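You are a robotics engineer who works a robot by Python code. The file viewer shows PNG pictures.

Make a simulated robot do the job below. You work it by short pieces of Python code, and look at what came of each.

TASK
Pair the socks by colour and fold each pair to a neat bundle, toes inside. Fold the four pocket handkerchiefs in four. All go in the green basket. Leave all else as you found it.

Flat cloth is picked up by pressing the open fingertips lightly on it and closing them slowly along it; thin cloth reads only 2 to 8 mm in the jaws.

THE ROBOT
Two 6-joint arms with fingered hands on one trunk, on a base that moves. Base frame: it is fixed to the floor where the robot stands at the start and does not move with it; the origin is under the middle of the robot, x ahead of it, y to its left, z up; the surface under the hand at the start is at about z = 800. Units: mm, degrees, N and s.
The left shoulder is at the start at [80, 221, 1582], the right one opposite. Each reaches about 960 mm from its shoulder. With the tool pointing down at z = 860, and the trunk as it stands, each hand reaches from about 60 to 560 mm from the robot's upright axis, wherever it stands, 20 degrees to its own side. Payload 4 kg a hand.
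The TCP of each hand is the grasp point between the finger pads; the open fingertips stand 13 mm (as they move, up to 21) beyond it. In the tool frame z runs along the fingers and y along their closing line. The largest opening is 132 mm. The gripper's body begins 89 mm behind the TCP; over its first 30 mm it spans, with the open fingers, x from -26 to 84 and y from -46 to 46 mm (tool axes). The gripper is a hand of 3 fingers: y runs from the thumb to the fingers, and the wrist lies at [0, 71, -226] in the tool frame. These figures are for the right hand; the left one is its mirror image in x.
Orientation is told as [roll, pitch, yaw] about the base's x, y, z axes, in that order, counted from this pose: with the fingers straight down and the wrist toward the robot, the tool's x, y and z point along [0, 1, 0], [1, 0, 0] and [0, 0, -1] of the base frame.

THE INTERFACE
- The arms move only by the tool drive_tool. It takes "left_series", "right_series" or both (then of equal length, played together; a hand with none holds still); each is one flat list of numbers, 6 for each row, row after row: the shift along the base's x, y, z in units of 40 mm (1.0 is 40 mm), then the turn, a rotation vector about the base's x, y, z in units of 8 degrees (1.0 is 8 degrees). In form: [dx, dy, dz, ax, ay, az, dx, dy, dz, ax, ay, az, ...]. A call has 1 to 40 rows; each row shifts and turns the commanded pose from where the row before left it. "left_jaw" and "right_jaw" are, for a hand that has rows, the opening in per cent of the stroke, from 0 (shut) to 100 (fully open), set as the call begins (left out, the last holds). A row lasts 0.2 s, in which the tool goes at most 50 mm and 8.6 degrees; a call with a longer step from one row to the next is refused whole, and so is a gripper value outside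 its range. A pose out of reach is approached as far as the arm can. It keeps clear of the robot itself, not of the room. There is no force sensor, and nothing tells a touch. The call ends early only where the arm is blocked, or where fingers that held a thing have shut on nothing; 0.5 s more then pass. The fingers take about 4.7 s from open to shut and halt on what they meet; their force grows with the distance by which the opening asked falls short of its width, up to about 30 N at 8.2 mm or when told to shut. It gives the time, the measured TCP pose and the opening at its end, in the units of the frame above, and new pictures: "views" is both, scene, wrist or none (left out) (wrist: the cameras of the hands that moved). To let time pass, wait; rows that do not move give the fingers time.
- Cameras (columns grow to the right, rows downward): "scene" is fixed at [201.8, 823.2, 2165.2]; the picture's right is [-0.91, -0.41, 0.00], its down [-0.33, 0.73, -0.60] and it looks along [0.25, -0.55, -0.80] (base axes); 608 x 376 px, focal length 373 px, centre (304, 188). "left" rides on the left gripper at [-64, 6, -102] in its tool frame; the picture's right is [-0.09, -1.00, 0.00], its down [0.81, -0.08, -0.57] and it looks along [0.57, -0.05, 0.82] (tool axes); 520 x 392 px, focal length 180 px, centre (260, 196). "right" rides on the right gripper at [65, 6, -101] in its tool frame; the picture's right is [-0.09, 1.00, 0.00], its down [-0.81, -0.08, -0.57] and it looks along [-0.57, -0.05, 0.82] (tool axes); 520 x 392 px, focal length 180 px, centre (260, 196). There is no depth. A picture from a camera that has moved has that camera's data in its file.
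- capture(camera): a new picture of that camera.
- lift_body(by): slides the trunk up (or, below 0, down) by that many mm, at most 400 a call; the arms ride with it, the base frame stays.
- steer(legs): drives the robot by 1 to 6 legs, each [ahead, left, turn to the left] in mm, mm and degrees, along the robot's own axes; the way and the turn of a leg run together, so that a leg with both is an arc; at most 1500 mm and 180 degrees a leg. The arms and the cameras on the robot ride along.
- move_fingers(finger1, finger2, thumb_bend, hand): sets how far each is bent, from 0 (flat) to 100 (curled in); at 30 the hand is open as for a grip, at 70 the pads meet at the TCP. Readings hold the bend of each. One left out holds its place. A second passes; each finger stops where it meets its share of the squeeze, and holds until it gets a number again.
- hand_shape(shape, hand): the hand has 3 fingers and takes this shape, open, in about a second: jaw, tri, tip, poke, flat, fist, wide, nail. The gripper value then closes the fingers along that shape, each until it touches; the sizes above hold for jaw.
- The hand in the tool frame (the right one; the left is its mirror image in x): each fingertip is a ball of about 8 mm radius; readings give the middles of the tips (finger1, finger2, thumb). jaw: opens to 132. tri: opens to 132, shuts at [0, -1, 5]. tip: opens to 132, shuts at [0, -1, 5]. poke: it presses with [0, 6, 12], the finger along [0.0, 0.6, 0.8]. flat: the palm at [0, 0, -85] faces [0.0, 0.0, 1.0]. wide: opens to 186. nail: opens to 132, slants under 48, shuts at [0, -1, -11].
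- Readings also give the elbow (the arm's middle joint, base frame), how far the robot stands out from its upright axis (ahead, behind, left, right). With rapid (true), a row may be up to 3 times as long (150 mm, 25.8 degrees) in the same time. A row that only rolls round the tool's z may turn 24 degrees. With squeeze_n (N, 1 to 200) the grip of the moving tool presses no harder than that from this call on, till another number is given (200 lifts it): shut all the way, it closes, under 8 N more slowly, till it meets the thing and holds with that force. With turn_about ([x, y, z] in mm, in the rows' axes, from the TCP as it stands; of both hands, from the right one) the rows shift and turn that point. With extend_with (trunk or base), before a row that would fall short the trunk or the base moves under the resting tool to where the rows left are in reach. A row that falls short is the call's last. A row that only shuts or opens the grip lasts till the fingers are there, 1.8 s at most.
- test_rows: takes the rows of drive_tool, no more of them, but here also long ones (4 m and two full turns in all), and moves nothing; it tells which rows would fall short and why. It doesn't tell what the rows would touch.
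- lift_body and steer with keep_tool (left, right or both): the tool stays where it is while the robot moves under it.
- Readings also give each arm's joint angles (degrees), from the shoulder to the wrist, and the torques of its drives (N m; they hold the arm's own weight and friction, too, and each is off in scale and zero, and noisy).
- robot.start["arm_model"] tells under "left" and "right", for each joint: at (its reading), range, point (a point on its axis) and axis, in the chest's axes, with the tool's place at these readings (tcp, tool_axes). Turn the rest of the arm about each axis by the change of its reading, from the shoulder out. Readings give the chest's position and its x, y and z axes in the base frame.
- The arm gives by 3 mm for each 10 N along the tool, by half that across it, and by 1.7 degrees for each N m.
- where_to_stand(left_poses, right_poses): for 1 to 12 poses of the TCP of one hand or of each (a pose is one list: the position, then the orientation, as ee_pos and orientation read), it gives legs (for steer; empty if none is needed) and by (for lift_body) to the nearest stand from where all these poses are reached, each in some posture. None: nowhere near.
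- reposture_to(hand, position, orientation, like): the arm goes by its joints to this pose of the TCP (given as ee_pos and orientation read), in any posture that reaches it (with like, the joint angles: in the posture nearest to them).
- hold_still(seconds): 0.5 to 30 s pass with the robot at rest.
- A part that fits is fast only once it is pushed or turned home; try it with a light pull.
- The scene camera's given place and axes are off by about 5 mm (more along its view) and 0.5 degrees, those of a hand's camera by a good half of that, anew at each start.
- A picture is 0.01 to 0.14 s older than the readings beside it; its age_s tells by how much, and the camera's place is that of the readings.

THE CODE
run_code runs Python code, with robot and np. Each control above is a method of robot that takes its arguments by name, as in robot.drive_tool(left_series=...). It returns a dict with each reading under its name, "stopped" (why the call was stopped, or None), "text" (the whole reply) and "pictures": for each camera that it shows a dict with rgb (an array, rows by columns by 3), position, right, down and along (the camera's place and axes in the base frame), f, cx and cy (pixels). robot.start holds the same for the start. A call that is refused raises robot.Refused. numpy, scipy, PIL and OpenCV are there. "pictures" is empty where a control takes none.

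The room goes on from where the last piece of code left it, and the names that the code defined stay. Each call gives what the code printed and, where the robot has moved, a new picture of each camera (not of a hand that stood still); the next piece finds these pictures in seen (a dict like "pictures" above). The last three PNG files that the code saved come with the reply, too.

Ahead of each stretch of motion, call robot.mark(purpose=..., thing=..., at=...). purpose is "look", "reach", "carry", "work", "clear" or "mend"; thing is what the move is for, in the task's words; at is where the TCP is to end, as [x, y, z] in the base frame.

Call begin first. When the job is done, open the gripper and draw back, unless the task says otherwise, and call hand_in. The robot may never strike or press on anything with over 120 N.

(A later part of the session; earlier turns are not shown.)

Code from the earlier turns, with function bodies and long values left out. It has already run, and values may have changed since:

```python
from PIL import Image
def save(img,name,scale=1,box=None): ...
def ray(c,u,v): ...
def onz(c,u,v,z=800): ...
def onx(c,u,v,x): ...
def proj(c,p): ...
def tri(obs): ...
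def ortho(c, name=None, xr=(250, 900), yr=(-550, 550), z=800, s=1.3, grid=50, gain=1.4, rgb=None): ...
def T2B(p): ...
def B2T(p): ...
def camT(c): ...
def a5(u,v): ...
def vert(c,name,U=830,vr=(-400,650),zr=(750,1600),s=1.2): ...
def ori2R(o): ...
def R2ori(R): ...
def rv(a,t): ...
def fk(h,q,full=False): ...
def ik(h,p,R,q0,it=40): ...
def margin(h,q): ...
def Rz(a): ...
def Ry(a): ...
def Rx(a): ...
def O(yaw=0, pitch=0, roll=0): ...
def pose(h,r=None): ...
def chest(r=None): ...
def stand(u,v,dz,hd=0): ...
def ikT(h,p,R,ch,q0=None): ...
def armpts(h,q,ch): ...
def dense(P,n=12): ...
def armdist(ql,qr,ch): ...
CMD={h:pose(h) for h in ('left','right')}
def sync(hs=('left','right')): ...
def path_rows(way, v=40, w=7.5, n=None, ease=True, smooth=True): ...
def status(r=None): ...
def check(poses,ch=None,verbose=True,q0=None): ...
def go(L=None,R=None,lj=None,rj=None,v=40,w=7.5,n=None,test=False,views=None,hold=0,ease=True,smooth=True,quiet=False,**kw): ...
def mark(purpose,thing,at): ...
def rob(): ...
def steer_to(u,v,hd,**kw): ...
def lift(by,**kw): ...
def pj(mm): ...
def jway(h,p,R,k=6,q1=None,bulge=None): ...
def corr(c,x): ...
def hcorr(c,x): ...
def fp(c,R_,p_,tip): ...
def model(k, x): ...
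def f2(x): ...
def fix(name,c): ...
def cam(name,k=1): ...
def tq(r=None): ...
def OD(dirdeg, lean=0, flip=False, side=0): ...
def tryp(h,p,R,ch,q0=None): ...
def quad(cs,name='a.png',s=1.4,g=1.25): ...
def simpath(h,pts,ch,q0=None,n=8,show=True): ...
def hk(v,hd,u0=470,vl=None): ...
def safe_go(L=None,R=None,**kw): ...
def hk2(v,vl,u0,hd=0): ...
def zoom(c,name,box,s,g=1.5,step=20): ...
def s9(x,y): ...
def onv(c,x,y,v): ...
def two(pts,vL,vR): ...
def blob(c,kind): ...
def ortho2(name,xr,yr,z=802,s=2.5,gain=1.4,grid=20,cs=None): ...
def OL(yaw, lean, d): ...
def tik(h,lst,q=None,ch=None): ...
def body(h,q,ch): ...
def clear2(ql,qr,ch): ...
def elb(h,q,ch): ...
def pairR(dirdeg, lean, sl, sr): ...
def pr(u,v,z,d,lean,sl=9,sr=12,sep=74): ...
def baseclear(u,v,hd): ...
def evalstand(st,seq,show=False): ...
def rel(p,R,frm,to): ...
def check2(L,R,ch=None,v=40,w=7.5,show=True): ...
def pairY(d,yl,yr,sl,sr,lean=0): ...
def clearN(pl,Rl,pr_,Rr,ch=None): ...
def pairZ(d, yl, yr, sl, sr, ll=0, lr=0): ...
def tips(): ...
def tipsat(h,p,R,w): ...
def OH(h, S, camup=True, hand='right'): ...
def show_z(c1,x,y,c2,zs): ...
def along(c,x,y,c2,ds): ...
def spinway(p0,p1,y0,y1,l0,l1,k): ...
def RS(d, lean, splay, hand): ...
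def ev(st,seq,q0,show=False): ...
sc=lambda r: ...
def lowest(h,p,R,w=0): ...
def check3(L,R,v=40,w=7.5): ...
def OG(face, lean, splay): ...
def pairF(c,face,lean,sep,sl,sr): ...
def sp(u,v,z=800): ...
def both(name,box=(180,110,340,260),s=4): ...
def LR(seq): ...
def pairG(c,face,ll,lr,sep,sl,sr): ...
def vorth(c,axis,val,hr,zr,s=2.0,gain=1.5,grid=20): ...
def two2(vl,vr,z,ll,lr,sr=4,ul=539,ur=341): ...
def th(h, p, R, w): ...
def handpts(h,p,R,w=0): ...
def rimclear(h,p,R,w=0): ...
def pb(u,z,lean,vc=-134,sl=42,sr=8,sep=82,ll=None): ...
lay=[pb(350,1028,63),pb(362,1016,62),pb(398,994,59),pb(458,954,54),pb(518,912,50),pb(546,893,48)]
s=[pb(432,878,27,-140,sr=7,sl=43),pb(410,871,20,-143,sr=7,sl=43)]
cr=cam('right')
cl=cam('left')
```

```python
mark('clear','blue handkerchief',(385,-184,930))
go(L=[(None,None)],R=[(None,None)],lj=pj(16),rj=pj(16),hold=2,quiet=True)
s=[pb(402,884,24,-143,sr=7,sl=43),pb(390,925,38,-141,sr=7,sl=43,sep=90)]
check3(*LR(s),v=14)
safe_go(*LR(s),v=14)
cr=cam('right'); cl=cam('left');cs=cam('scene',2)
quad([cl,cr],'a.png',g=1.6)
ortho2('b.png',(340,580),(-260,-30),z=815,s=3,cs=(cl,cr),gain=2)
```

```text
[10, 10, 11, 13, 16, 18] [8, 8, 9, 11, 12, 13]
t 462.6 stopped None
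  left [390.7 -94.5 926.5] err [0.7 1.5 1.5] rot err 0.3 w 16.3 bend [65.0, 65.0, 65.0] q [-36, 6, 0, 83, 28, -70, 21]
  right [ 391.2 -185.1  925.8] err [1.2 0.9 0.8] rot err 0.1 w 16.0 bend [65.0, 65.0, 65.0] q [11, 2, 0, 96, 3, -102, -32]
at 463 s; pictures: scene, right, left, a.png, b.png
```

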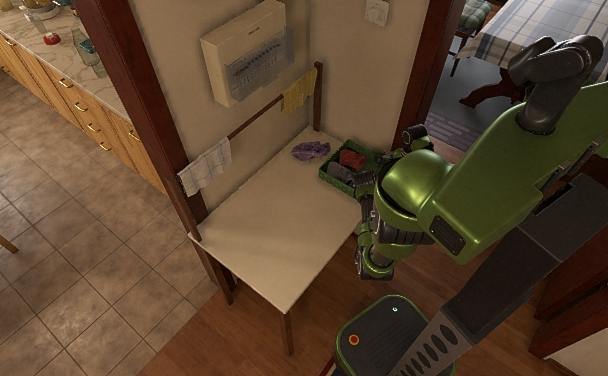

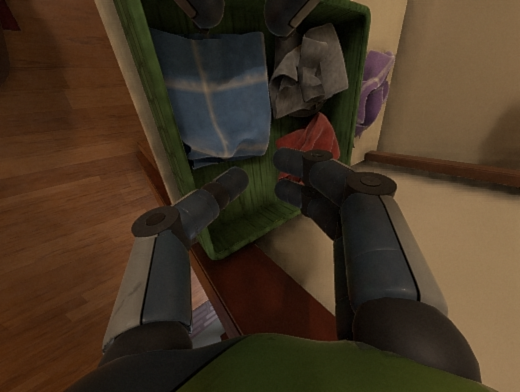

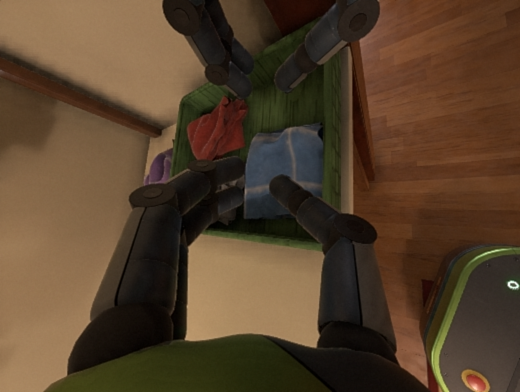

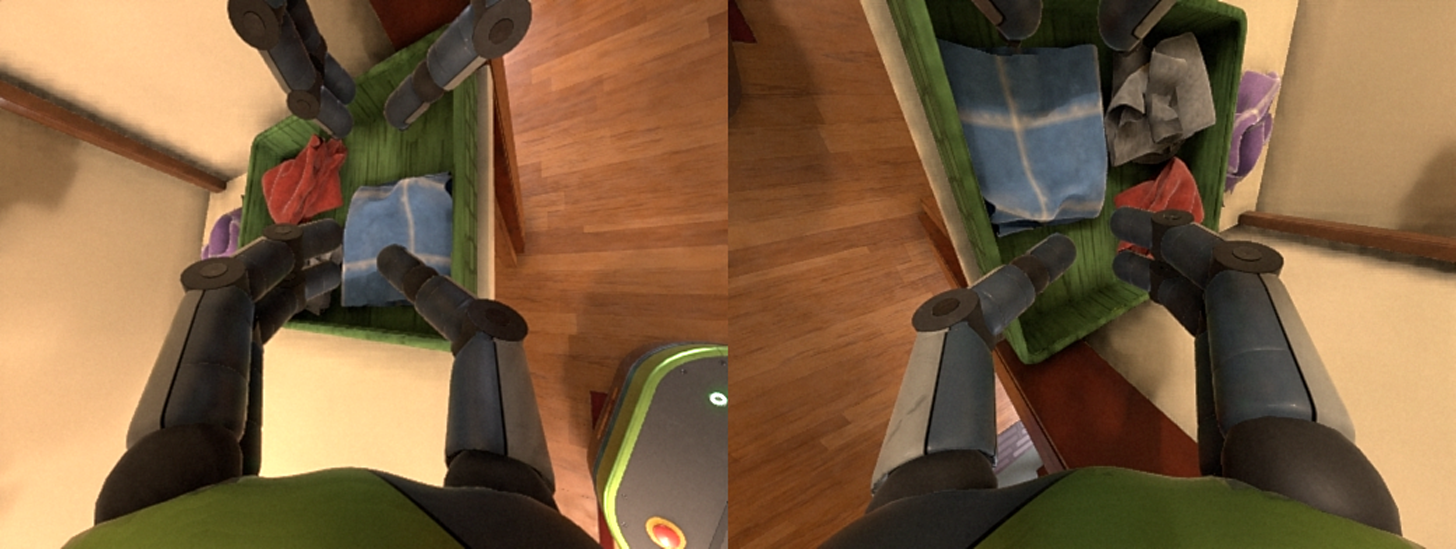

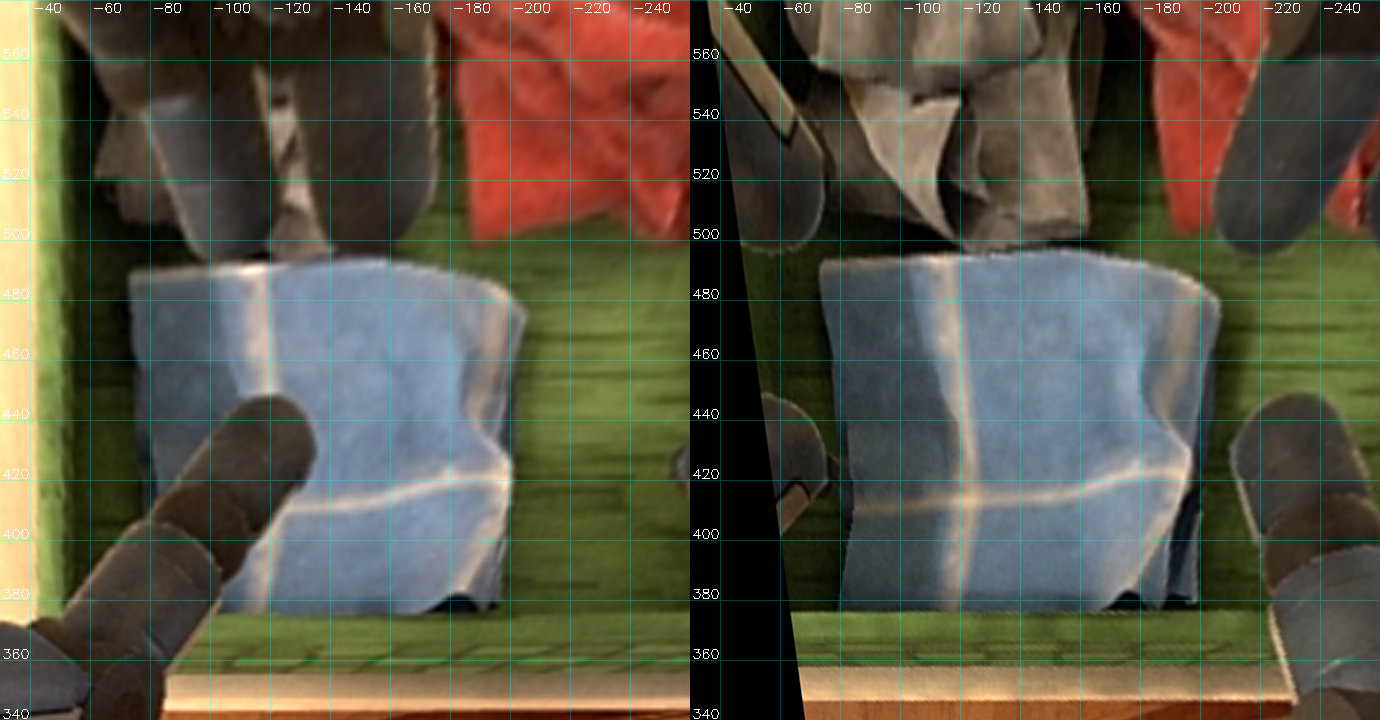

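```python
WS=(72,378,0)
pl,Rl=rel((732,378+100,1020),OD(0,118),WS,rob());pr_,Rr=rel((732,378-100,1020),OD(0,118),WS,rob())
print(pl,pr_)
L=[((420,-55,975),OG(-3,58,-30)),((510,40,1010),OG(-12,90,-12)),(pl,Rl)]
R=[((410,-170,975),OG(-3,58,6)),((470,-120,1010),OG(-12,90,3)),(pr_,Rr)]
check3(L,R);check2(L,R)
print([rimclear('right',*x,44) for x in R])
r0=np.array(rob())
for s in np.linspace(0,1,5):
    stt=r0+(np.array(WS)-r0)*s;print(stt.round(),round(baseclear(*stt)),rel(pl,Rl,rob(),stt)[0].round(),rel(pr_,Rr,rob(),stt)[0].round())
```

```text
[ 608.70108149  117.41928125 1020.        ] [ 547.5620205  -73.0065973 1020.       ]
[17, 16, 14, 14, 15, 16, 18, 19, 21, 23, 24, 25, 26] [15, 20, 25, 32, 40, 40, 42, 45, 50, 56, 60, 63, 48]
rows 13 err 0.2 margin 15 clear 14 {'left': [-20, 3, 0, 65, -114, -22, 120], 'right': [-19, 3, 0, 65, -116, -21, 122]}
[(72, 130, 61), (94, 92, 143), (70, 67, 196)]
[-50. 224. -18.] 146 [ 609.  117. 1020.] [ 548.  -73. 1020.]
[-20. 262. -13.] 99 [ 646.  207. 1020.] [ 599.   13. 1020.]
[ 11. 301.  -9.] 82 [ 678.  298. 1020.] [ 647.  100. 1020.]
[ 41. 339.  -4.] 72 [ 707.  388. 1020.] [ 692.  189. 1020.]
[ 72. 378.   0.] 53 [ 732.  478. 1020.] [ 732.  278. 1020.]
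at 463 s; pictures: none, as the robot has not moved
```

```python
mark('reach','white handkerchief',(732,278,1020))
safe_go(L=L,R=R,lj=pj(44),rj=pj(44),quiet=True)
steer_to(*WS)
cr=cam('right',2); cl=cam('left',2);cs=cam('scene',3)
quad([cl,cr],'a.png')
zoom(cs,'b.png',(165,120,255,210),9,step=10)
```

```text
robot [ 73.9 377.9   0. ]
t 469.6 stopped None
  left [ 732.9  480.  1019.6] err [0. 0. 0.] rot err 0.0 w 44.1 bend [57.0, 57.0, 57.0] q [-19, 1, 0, 68, -115, -21, 120]
  right [ 732.5  279.2 1020.7] err [0. 0. 0.] rot err 0.0 w 43.3 bend [57.0, 57.0, 57.0] q [-21, 2, 0, 67, -113, -22, 119]
at 470 s; pictures: scene, right, left, a.png, b.png
```

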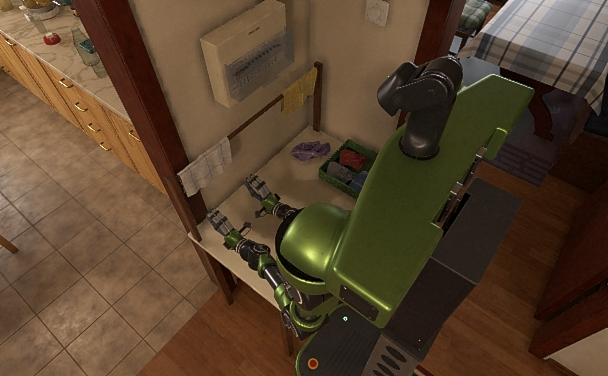

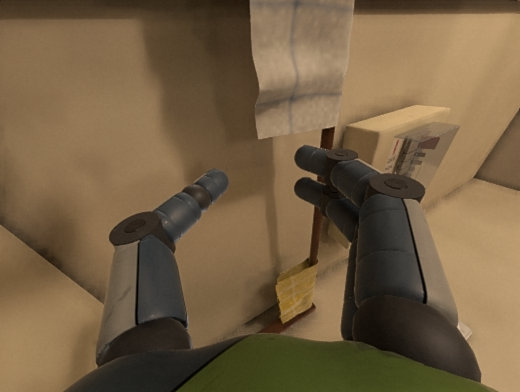

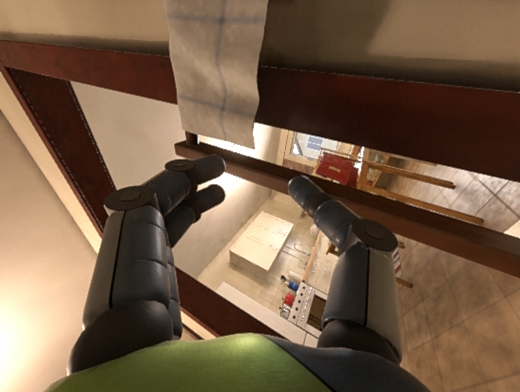

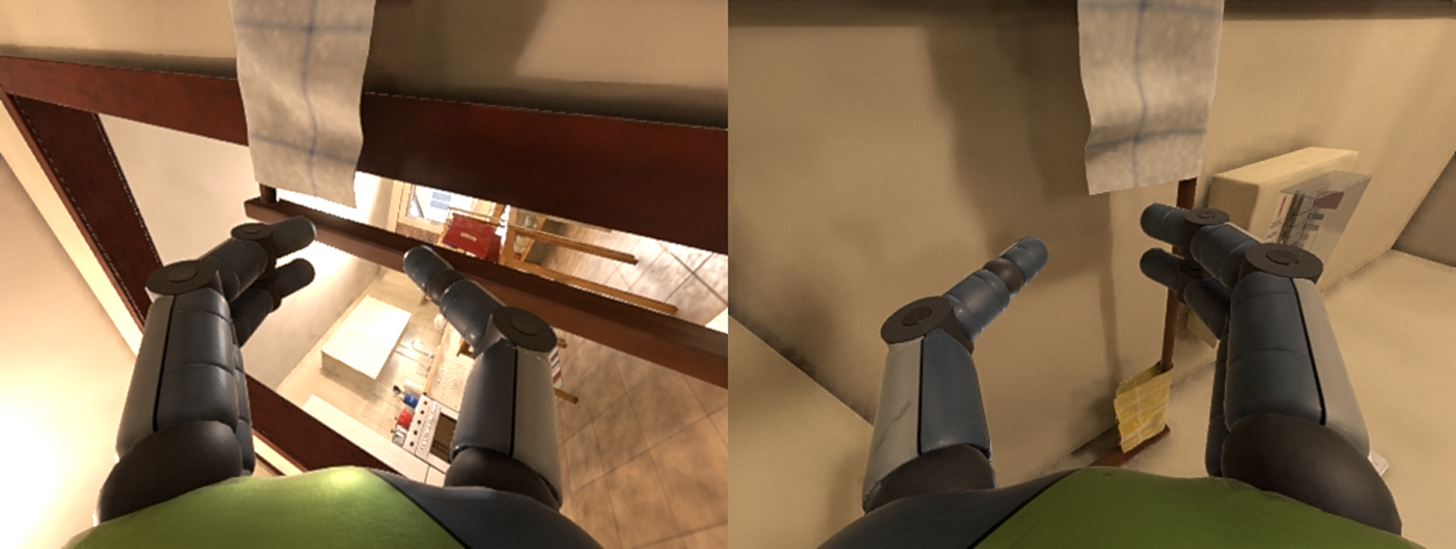

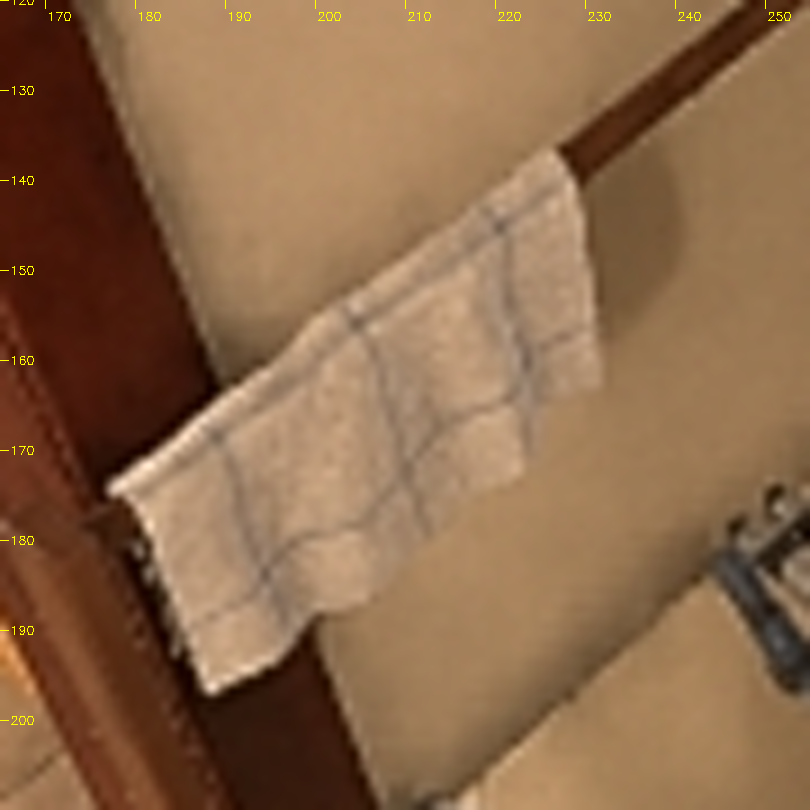

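```python
zoom(cl,'a.png',(200,80,290,170),8,step=10);zoom(cr,'b.png',(230,80,320,170),8,step=10)
print('L corner',tri([(cl,254,148.5),(cs,188.3,197.3)]),'L stripe',tri([(cl,257,114),(cs,196.5,192.5)]))
print('R corner',tri([(cr,257.5,139),(cs,231.9,162.8)]),'R stripe',tri([(cr,256,106),(cs,223.7,170)]))
```

```text
L corner (array([ 821.51945837,  490.38089188, 1069.92198277]), [np.float64(0.6010072607070308), np.float64(0.6010072607070249)]) L stripe (array([ 817.77366815,  453.70979423, 1066.54328188]), [np.float64(2.0240816320386688), np.float64(2.0240816320386665)])
R corner (array([ 819.76793971,  274.67303003, 1063.28442729]), [np.float64(1.7328498723619172), np.float64(1.7328498723619423)]) R stripe (array([ 818.29726443,  313.57777686, 1062.66687191]), [np.float64(4.11499362718155), np.float64(4.114993627181733)])
at 470 s; pictures: a.png, b.png
```

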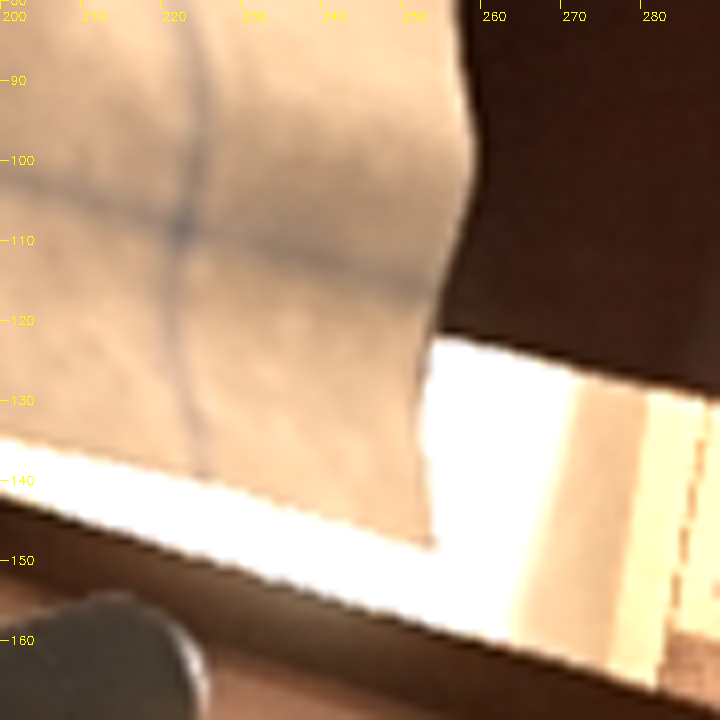

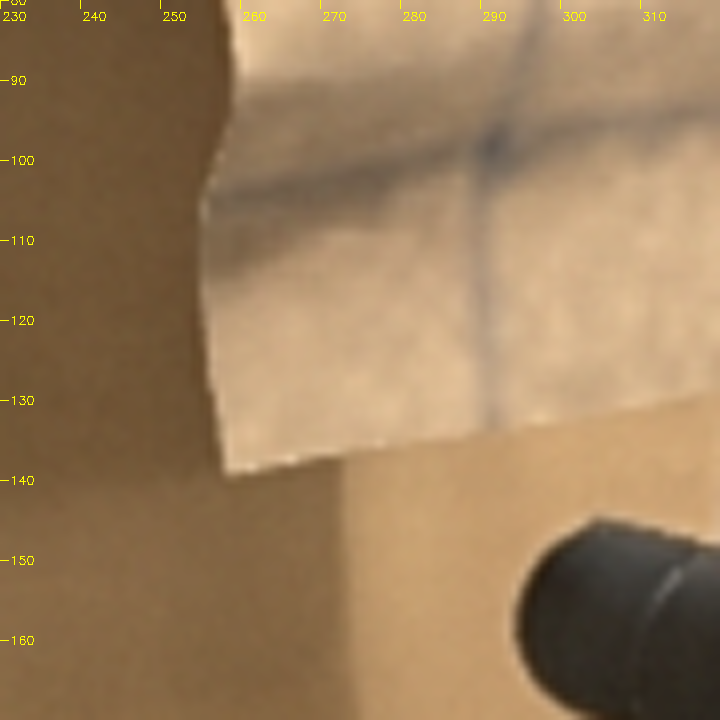

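```python
gL=np.array([821.,475.5,1085]);gR=np.array([819.,288,1079]);Rg=OD(0,125)
L=[(gL+[-25,0,-45],OD(0,123)),(gL+[-3,0,-25],Rg),(gL,Rg)];R=[(gR+[-25,0,-45],OD(0,123)),(gR+[-3,0,-25],Rg),(gR,Rg)]
check3(L,R,v=20)
mark('reach','white handkerchief',tuple(gR))
safe_go(L=L,R=R,v=20)
cr=cam('right'); cl=cam('left');both('a.png',(180,100,340,260))
```

```text
[24, 19, 15, 14, 14, 14, 14, 14] [44, 38, 32, 27, 23, 22, 27, 31]
t 472.5 stopped None
  left [ 820.1  473.5 1086.5] err [-0.9 -2.   1.5] rot err 0.2 w 44.1 bend [57.0, 57.0, 57.0] q [-16, 14, 0, 59, -128, -20, 131]
  right [ 818.5  286.  1079.4] err [-0.5 -2.   0.4] rot err 0.2 w 43.3 bend [57.0, 57.0, 57.0] q [-17, 15, 0, 56, -129, -22, 133]
at 473 s; pictures: scene, right, left, a.png
```

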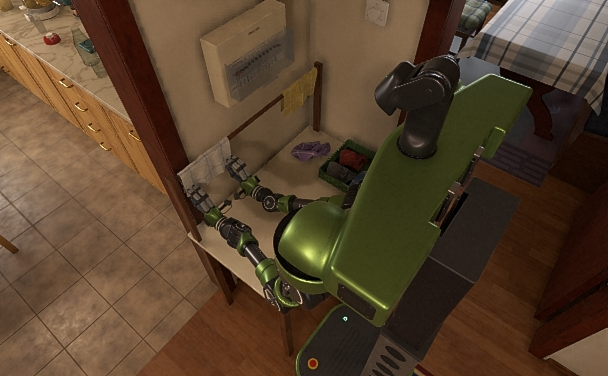

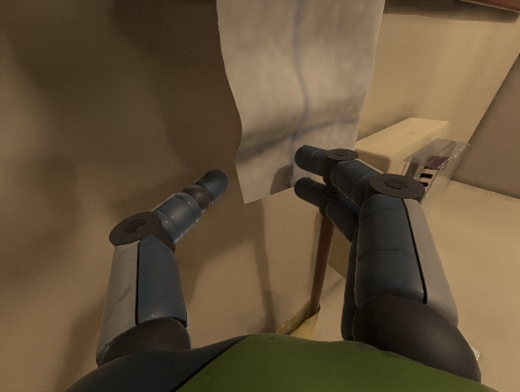

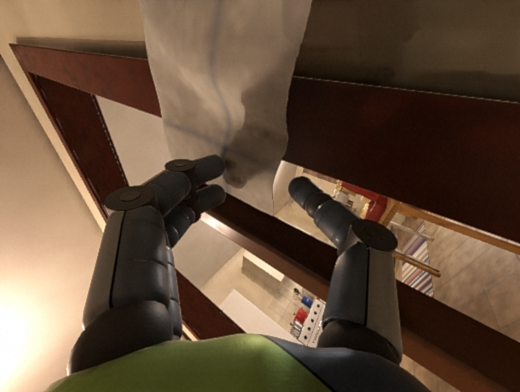

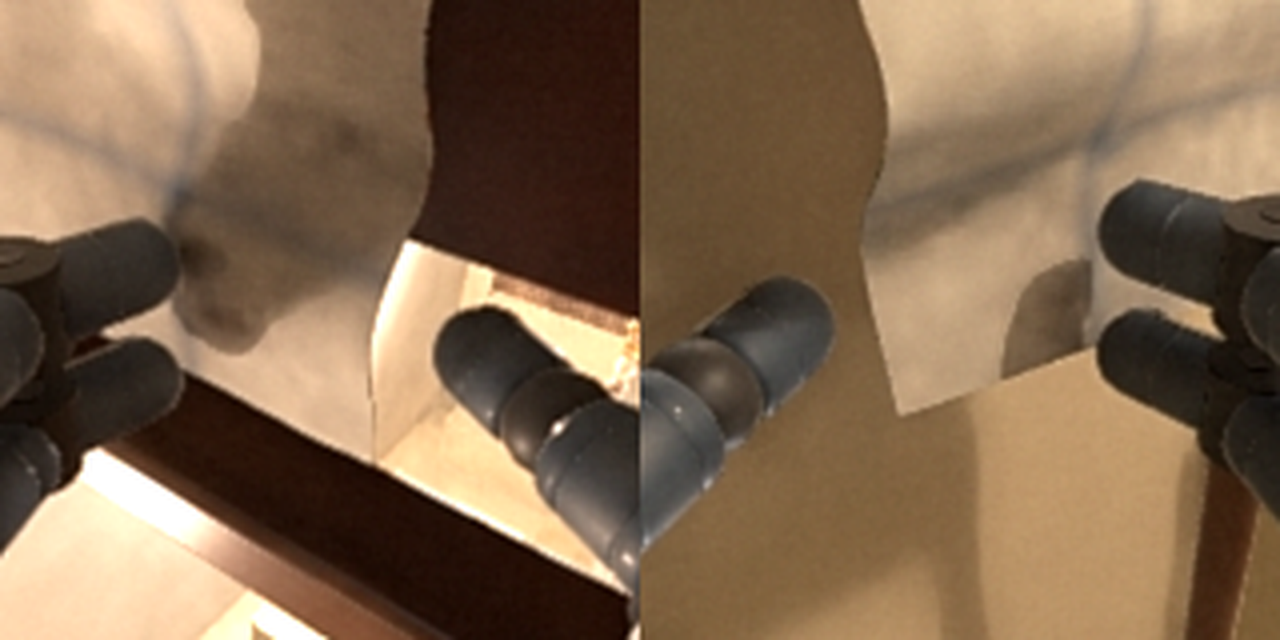

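```python
import inspect
status()
print(CMD)
```

```text
t 472.5 stopped None
  left [ 820.1  473.5 1086.5] err [-0.9 -2.   1.5] rot err 0.2 w 44.1 bend [57.0, 57.0, 57.0] q [-16, 14, 0, 59, -128, -20, 131]
  right [ 818.5  286.  1079.4] err [-0.5 -2.   0.4] rot err 0.2 w 43.3 bend [57.0, 57.0, 57.0] q [-17, 15, 0, 56, -129, -22, 133]
{'left': (array([ 821. ,  475.5, 1085. ]), array([[ 0.        , -0.57357644,  0.81915204],
       [ 1.        ,  0.        ,  0.        ],
       [ 0.        ,  0.81915204,  0.57357644]])), 'right': (array([ 819.,  288., 1079.]), array([[ 0.        , -0.57357644,  0.81915204],
       [ 1.        ,  0.        ,  0.        ],
       [ 0.        ,  0.81915204,  0.57357644]]))}
at 473 s; pictures: none, as the robot has not moved
```

```python
mark('reach','white handkerchief',(821,382,1082))
r=go(L=[(None,None)],R=[(None,None)],lj=0,rj=0,hold=6)
cl,cr=cam('left'),cam('right')
quad([cl,cr],'a.png')
```

```text
t 476.1 stopped None
  left [ 820.1  473.5 1086.6] err [-0.9 -2.   1.6] rot err 0.2 w 0.0 bend [70.0, 72.0, 70.0] q [-16, 14, 0, 59, -128, -20, 130]
  right [ 818.5  286.1 1079.3] err [-0.5 -1.9  0.3] rot err 0.2 w 0.0 bend [72.0, 72.0, 70.0] q [-17, 15, 0, 56, -129, -22, 133]
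at 476 s; pictures: scene, right, left, a.png
```

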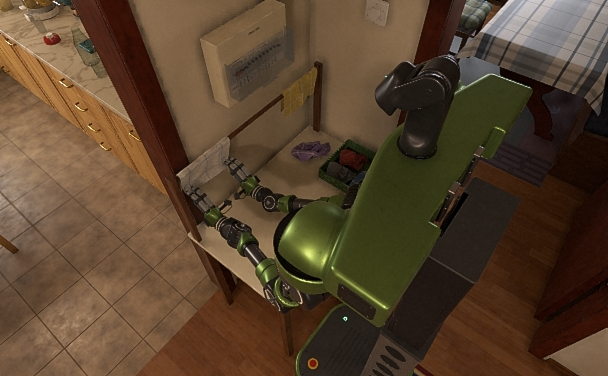

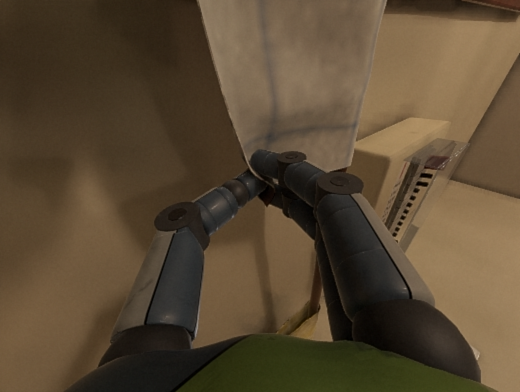

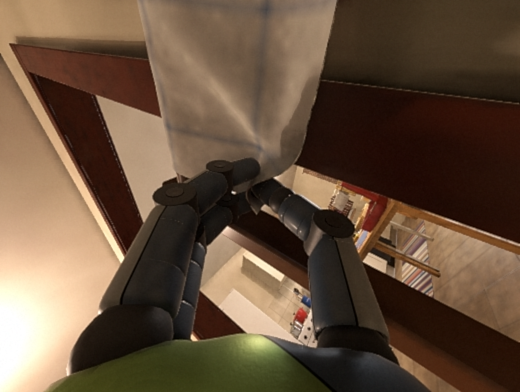

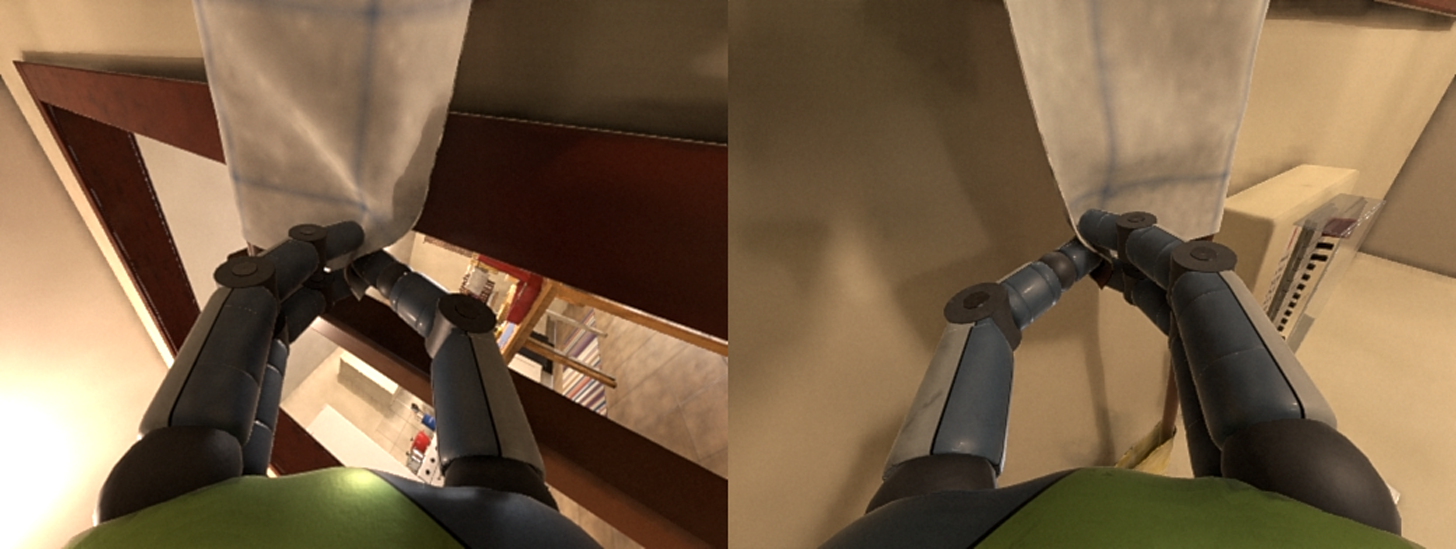

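```python
vc=381.7
seq=[]
for u,z,p,sep in [(785,1100,118,188),(710,1105,100,190),(620,1095,80,193),(545,1070,65,195)]:
    seq.append((((u,vc+sep/2,z),OD(0,p)),((u,vc-sep/2,z),OD(0,p))))
L,R=LR(seq)
check3(L,R)
mark('carry','white handkerchief',(545,vc,1070))
r=safe_go(L,R,v=34)
cl,cr=cam('left'),cam('right')
quad([cl,cr],'a.png')
```

```text
[14, 14, 15, 16, 17, 18, 19, 20, 21, 21] [57, 64, 54, 45, 37, 30, 25, 20, 17, 15]
t 479.7 stopped None
  left [ 544.1  477.4 1071.5] err [-0.9 -1.8  1.5] rot err 0.1 w 0.0 bend [70.0, 72.0, 70.0] q [-31, -21, 0, 132, -13, -88, 29]
  right [ 545.   282.5 1070.4] err [-0.  -1.7  0.4] rot err 0.2 w 0.0 bend [72.0, 72.0, 70.0] q [-32, -20, 0, 131, -13, -88, 30]
at 481 s; pictures: scene, right, left, a.png
```

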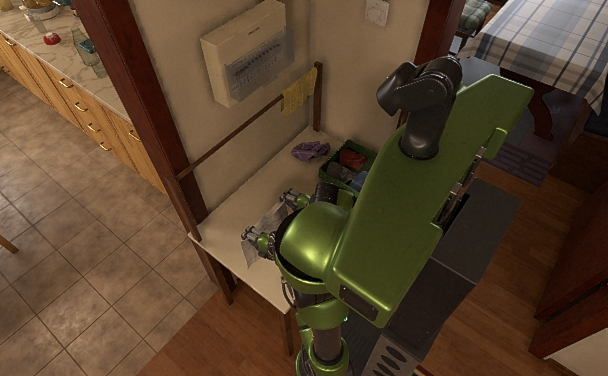

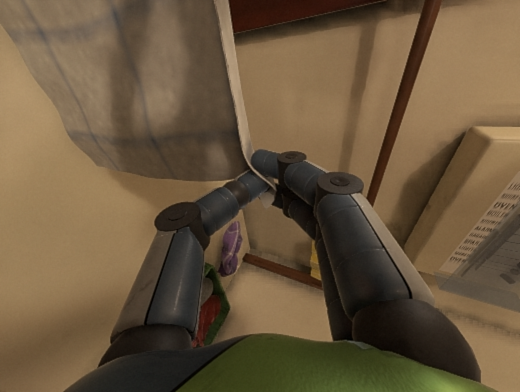

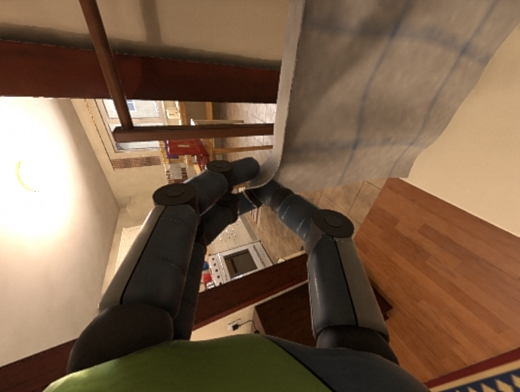

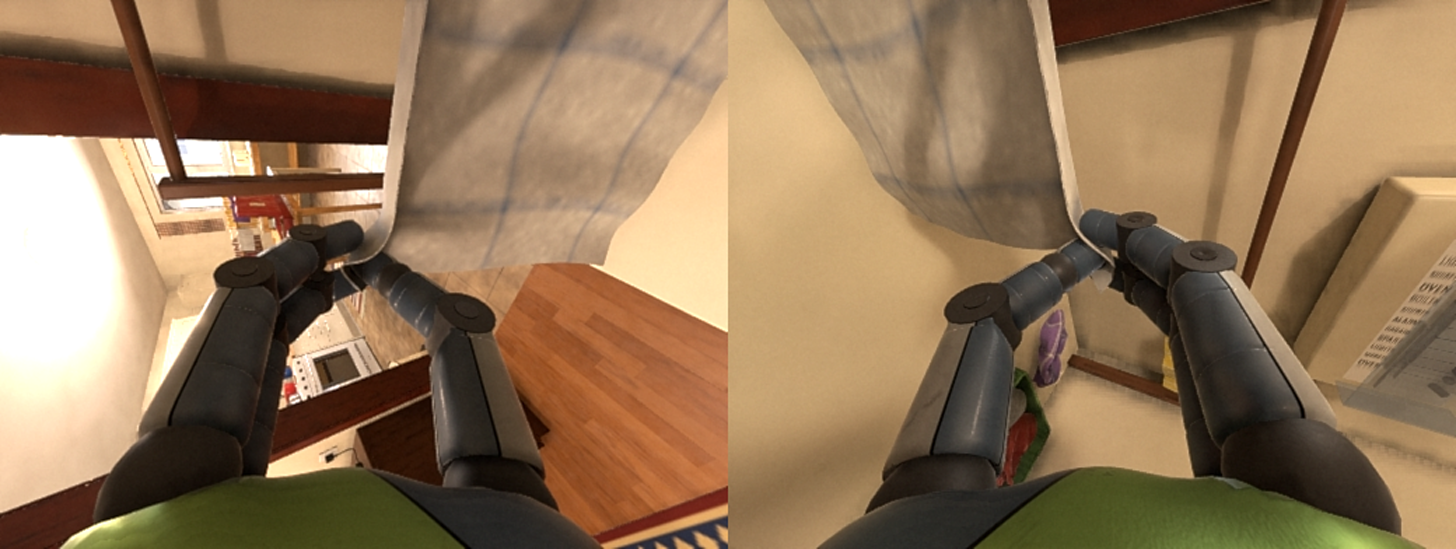

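```python
frm=rob();to=(-50,220,-18)
print(frm,[round(baseclear(*(np.array(frm)+(np.array(to)-frm)*t))) for t in np.linspace(0,1,6)])
pl,_=rel(*CMD['left'],frm,to);pr,_=rel(*CMD['right'],frm,to);print(pl.round(),pr.round())
mark('carry','white handkerchief',(pl+pr)/2)
steer_to(*to)
print(CMD['left'][0].round(1),CMD['right'][0].round(1),np.linalg.norm(CMD['left'][0]-CMD['right'][0]))
seq=[pairG((425,142,1062),-45,64,58,196,0,10),pairG((439,142,1052),-90,64,43,196,0,20)]
L,R=LR(seq);check3(L,R)
```

```text
(np.float64(74.13025082968612), np.float64(377.80577802877474), 0.0) [51, 67, 77, 83, 107, 148]
[ 429.  171. 1070.] [ 369.  -15. 1070.]
robot [-51.7 222.2 -18.4]
t 484.4 stopped None
  left [ 427.8  168.1 1070.5] err [0. 0. 0.] rot err 0.0 w 0.0 bend [70.0, 72.0, 70.0] q [-29, -21, 0, 131, -12, -87, 27]
  right [ 368.5  -16.8 1069.3] err [0. 0. 0.] rot err 0.0 w 0.0 bend [72.0, 72.0, 70.0] q [-32, -19, 0, 129, -13, -89, 30]
[ 427.8  168.1 1070.5] [ 368.5  -16.8 1069.3] 194.18228549484115
[23, 29, 36, 41, 45, 49, 53, 58, 63, 53, 46] [17, 17, 17, 14, 13, 12, 11, 11, 11, 11, 11]
at 485 s; pictures: scene, right, left
```

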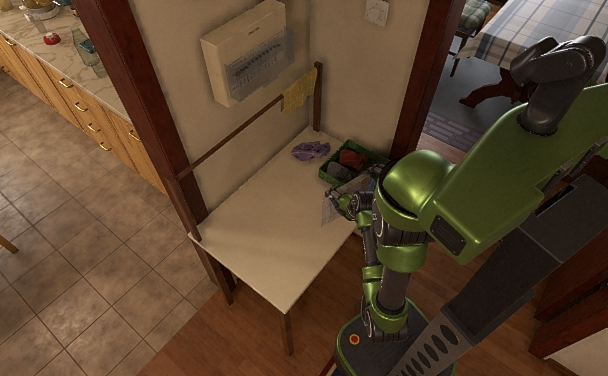

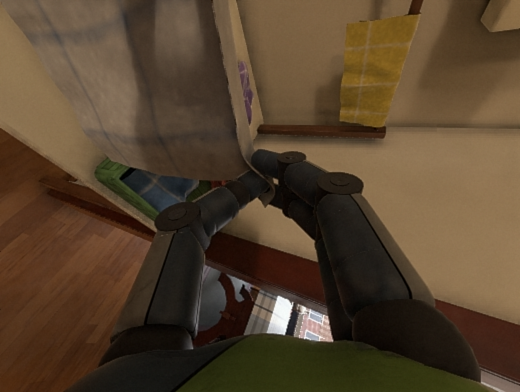

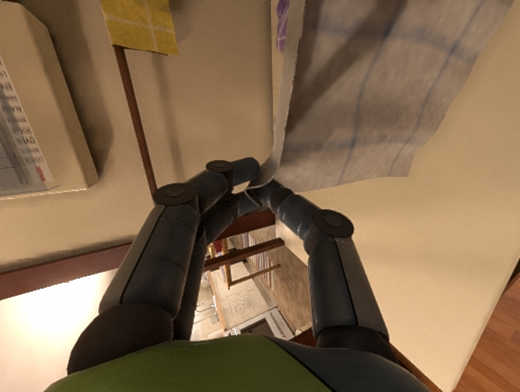

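```python
seq=[pairG((425,142,1064),-45,64,58,195,0,10),pairG((439,150,1054),-90,64,43,196,0,20)]
L,R=LR(seq)
mark('carry','white handkerchief',(439,150,1054))
r=safe_go(L,R,v=40,hold=2)
cl,cr,cs=cam('left'),cam('right'),cam('scene',3)
quad([cl,cr],'a.png')
zoom(cs,'b.png',(220,140,400,300),5,1.4)
```

```text
t 489.5 stopped None
  left [ 537.7  151.7 1055.1] err [0.7 1.7 1.1] rot err 0.4 w 0.0 bend [71.0, 72.0, 70.0] q [9, 10, 0, 97, 25, -102, -74]
  right [ 340.8  150.6 1054.9] err [-0.2  0.6  0.9] rot err 0.2 w 0.0 bend [72.0, 72.0, 70.0] q [-60, 6, 0, 110, -12, -105, 114]
at 490 s; pictures: scene, right, left, a.png, b.png
```

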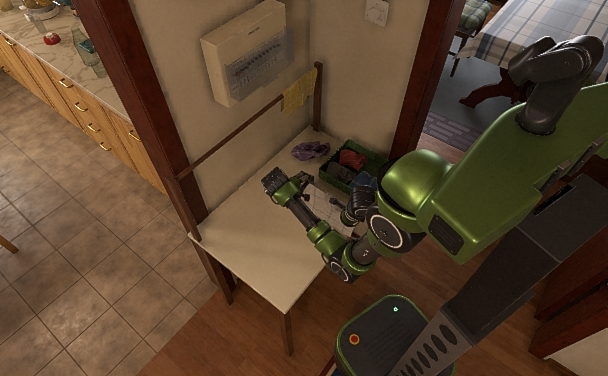

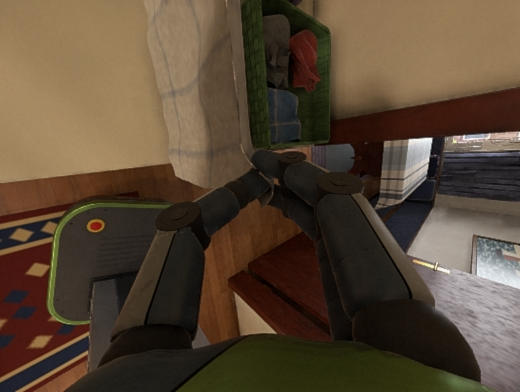

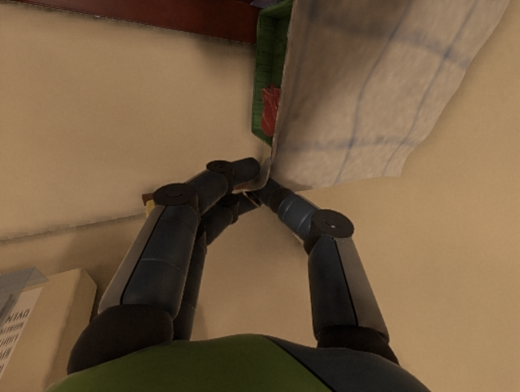

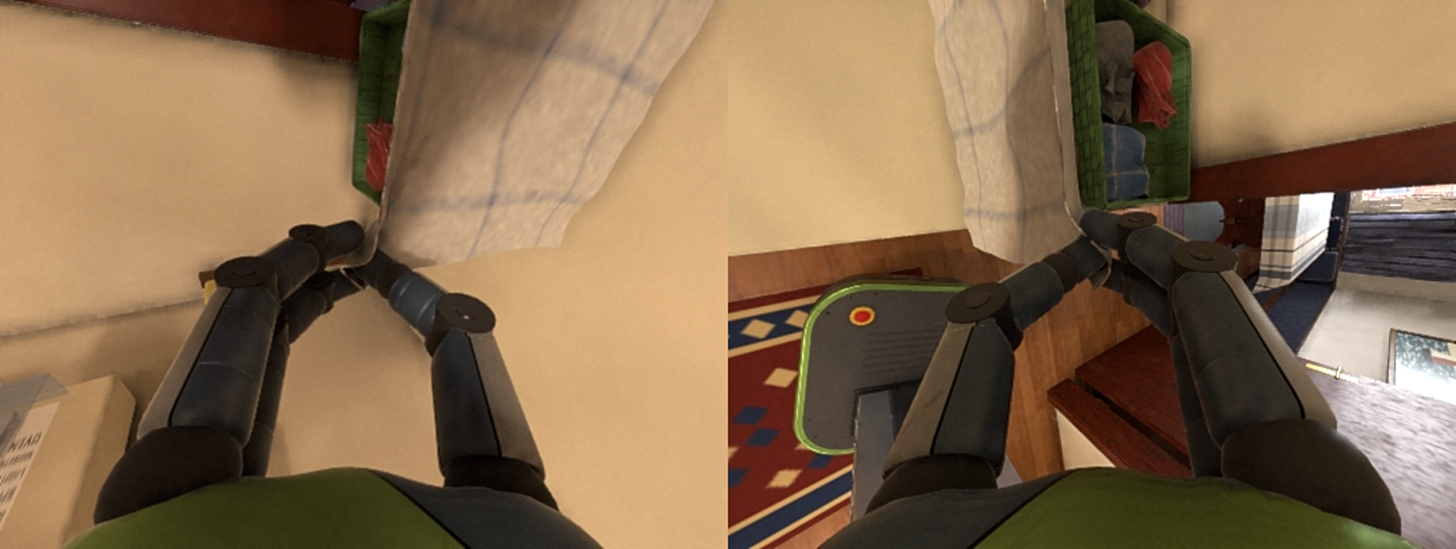

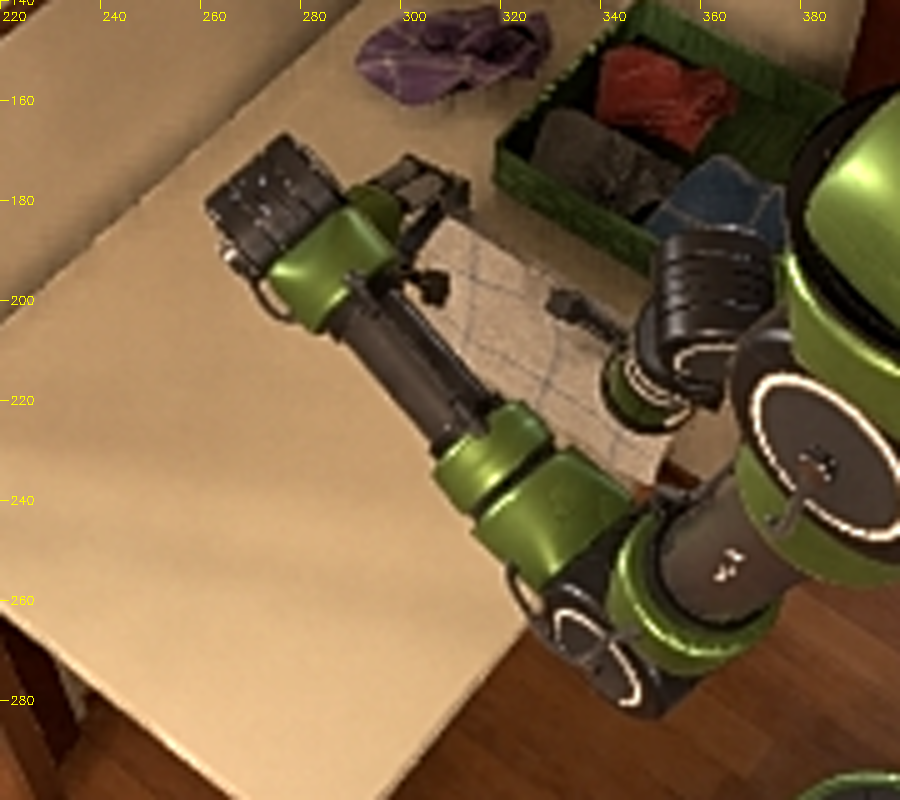

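```python
print(tri([(cs,351.2,237.0),(cr,176,176)]))
for v in (135,145,155): print(v,onv(cl,401,176,v).round(1),onv(cr,176,176,v).round(1))
zoom(cr,'a.png',(130,80,290,230),5,1.5)
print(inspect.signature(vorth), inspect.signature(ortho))
```

```text
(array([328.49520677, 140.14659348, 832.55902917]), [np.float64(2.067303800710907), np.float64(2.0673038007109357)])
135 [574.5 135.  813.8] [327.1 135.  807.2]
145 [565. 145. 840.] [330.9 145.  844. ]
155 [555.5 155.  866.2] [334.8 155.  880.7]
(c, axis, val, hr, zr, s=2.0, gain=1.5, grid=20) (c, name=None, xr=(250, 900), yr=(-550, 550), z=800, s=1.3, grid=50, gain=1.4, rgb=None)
at 490 s; pictures: a.png
```

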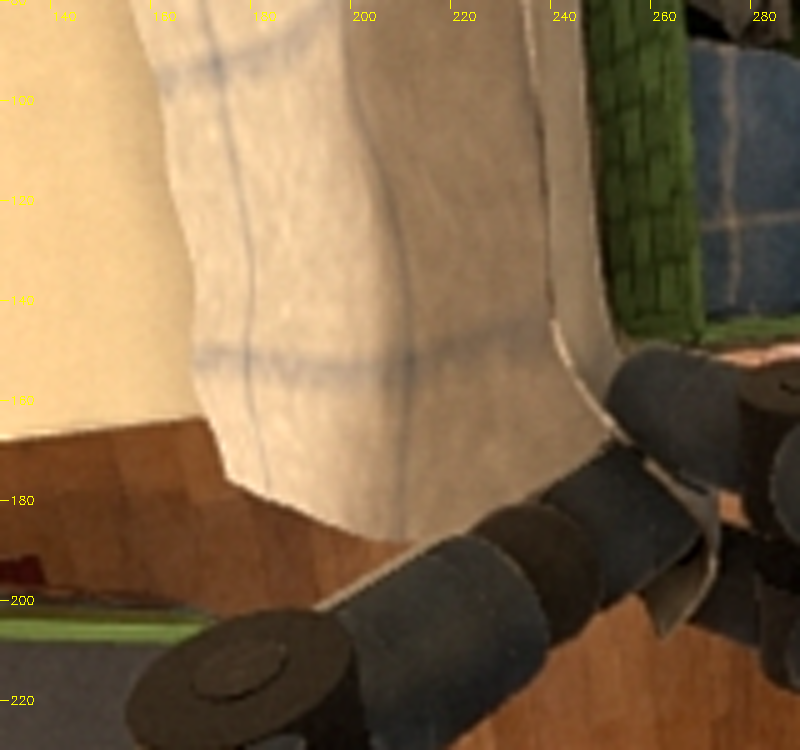

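```python
ims=[vorth(c,'v',143,(300,600),(800,1090),s=2.0) for c in (cl,cr,cs)]
Image.fromarray(np.concatenate(ims,1)).save('a.png')
```

```text
at 490 s; pictures: a.png
```

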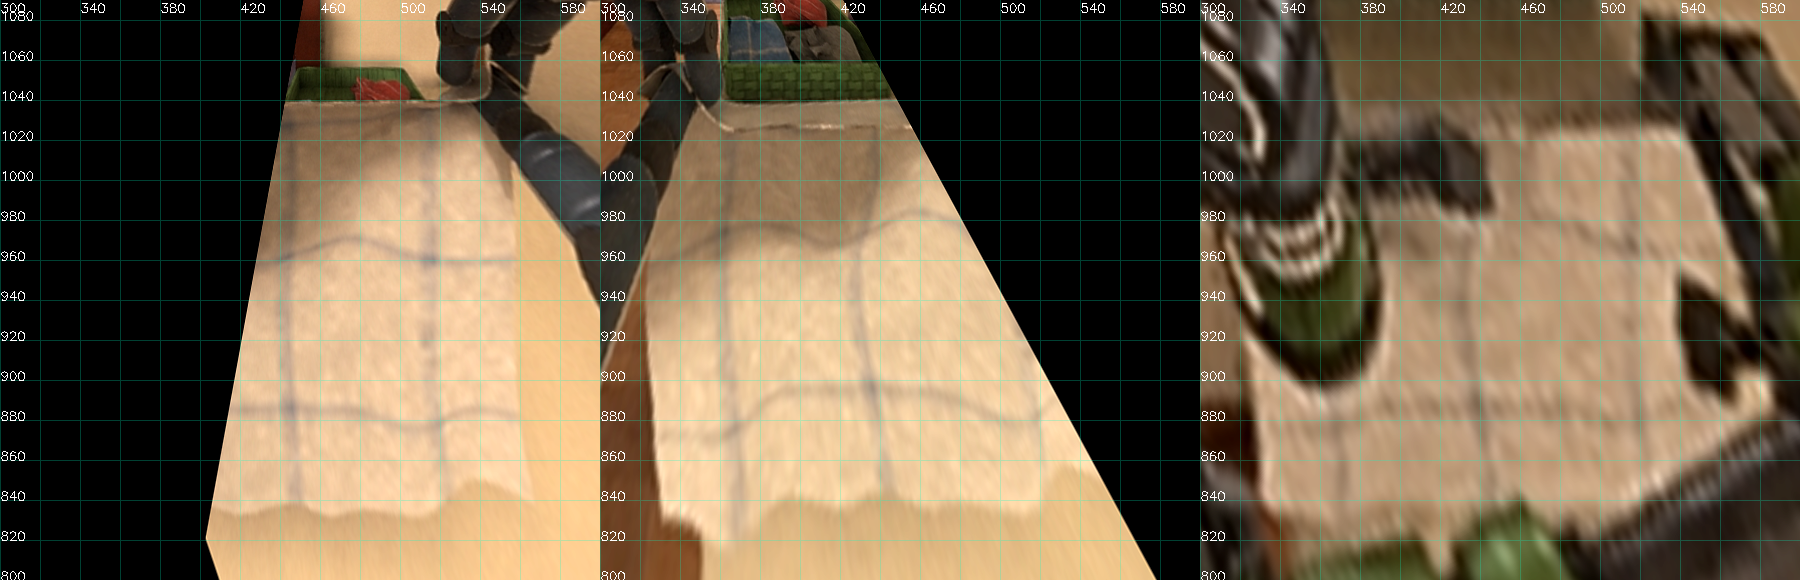

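```python
cu=434;sep=199
pre=pairG((cu,156,1036),-90,65,43,sep,0,20)
lay=[pairG((cu,v,z),-90,ll,lr,sep,0,sr) for v,z,ll,lr,sr in [(114,1023,62,43,18),(78,998,58,43,16),(52,960,54,43,12),(26,917,50,44,8),(12,893,48,44,6)]]
L,R=LR([pre]+lay);check3(L,R)
mark('work','white handkerchief',(cu,12,893))
L,R=LR([pre]);safe_go(L,R,v=30,quiet=True)
L,R=LR(lay);r=safe_go(L,R,v=44,ease=False)
La,Ra=cl,cr=cam('left'),cam('right');cs=cam('scene',3)
quad([cl,cr],'a.png')
ortho2('b.png',(290,590),(-60,160),z=803,s=2.5,cs=(cl,cr,cs))
```

```text
[40, 52, 53, 46, 38, 32, 32] [13, 14, 16, 19, 22, 26, 27]
t 492.5 stopped None
  left [532.8  13.2 892.3] err [-0.7  1.2 -0.7] rot err 0.3 w 0.0 bend [71.0, 72.0, 70.0] q [-13, 21, 0, 62, 7, -78, -60]
  right [334.7  13.7 894. ] err [0.2 1.7 1. ] rot err 0.3 w 0.0 bend [72.0, 72.0, 70.0] q [-41, -1, 0, 92, -6, -88, 108]
at 493 s; pictures: scene, right, left, a.png, b.png
```

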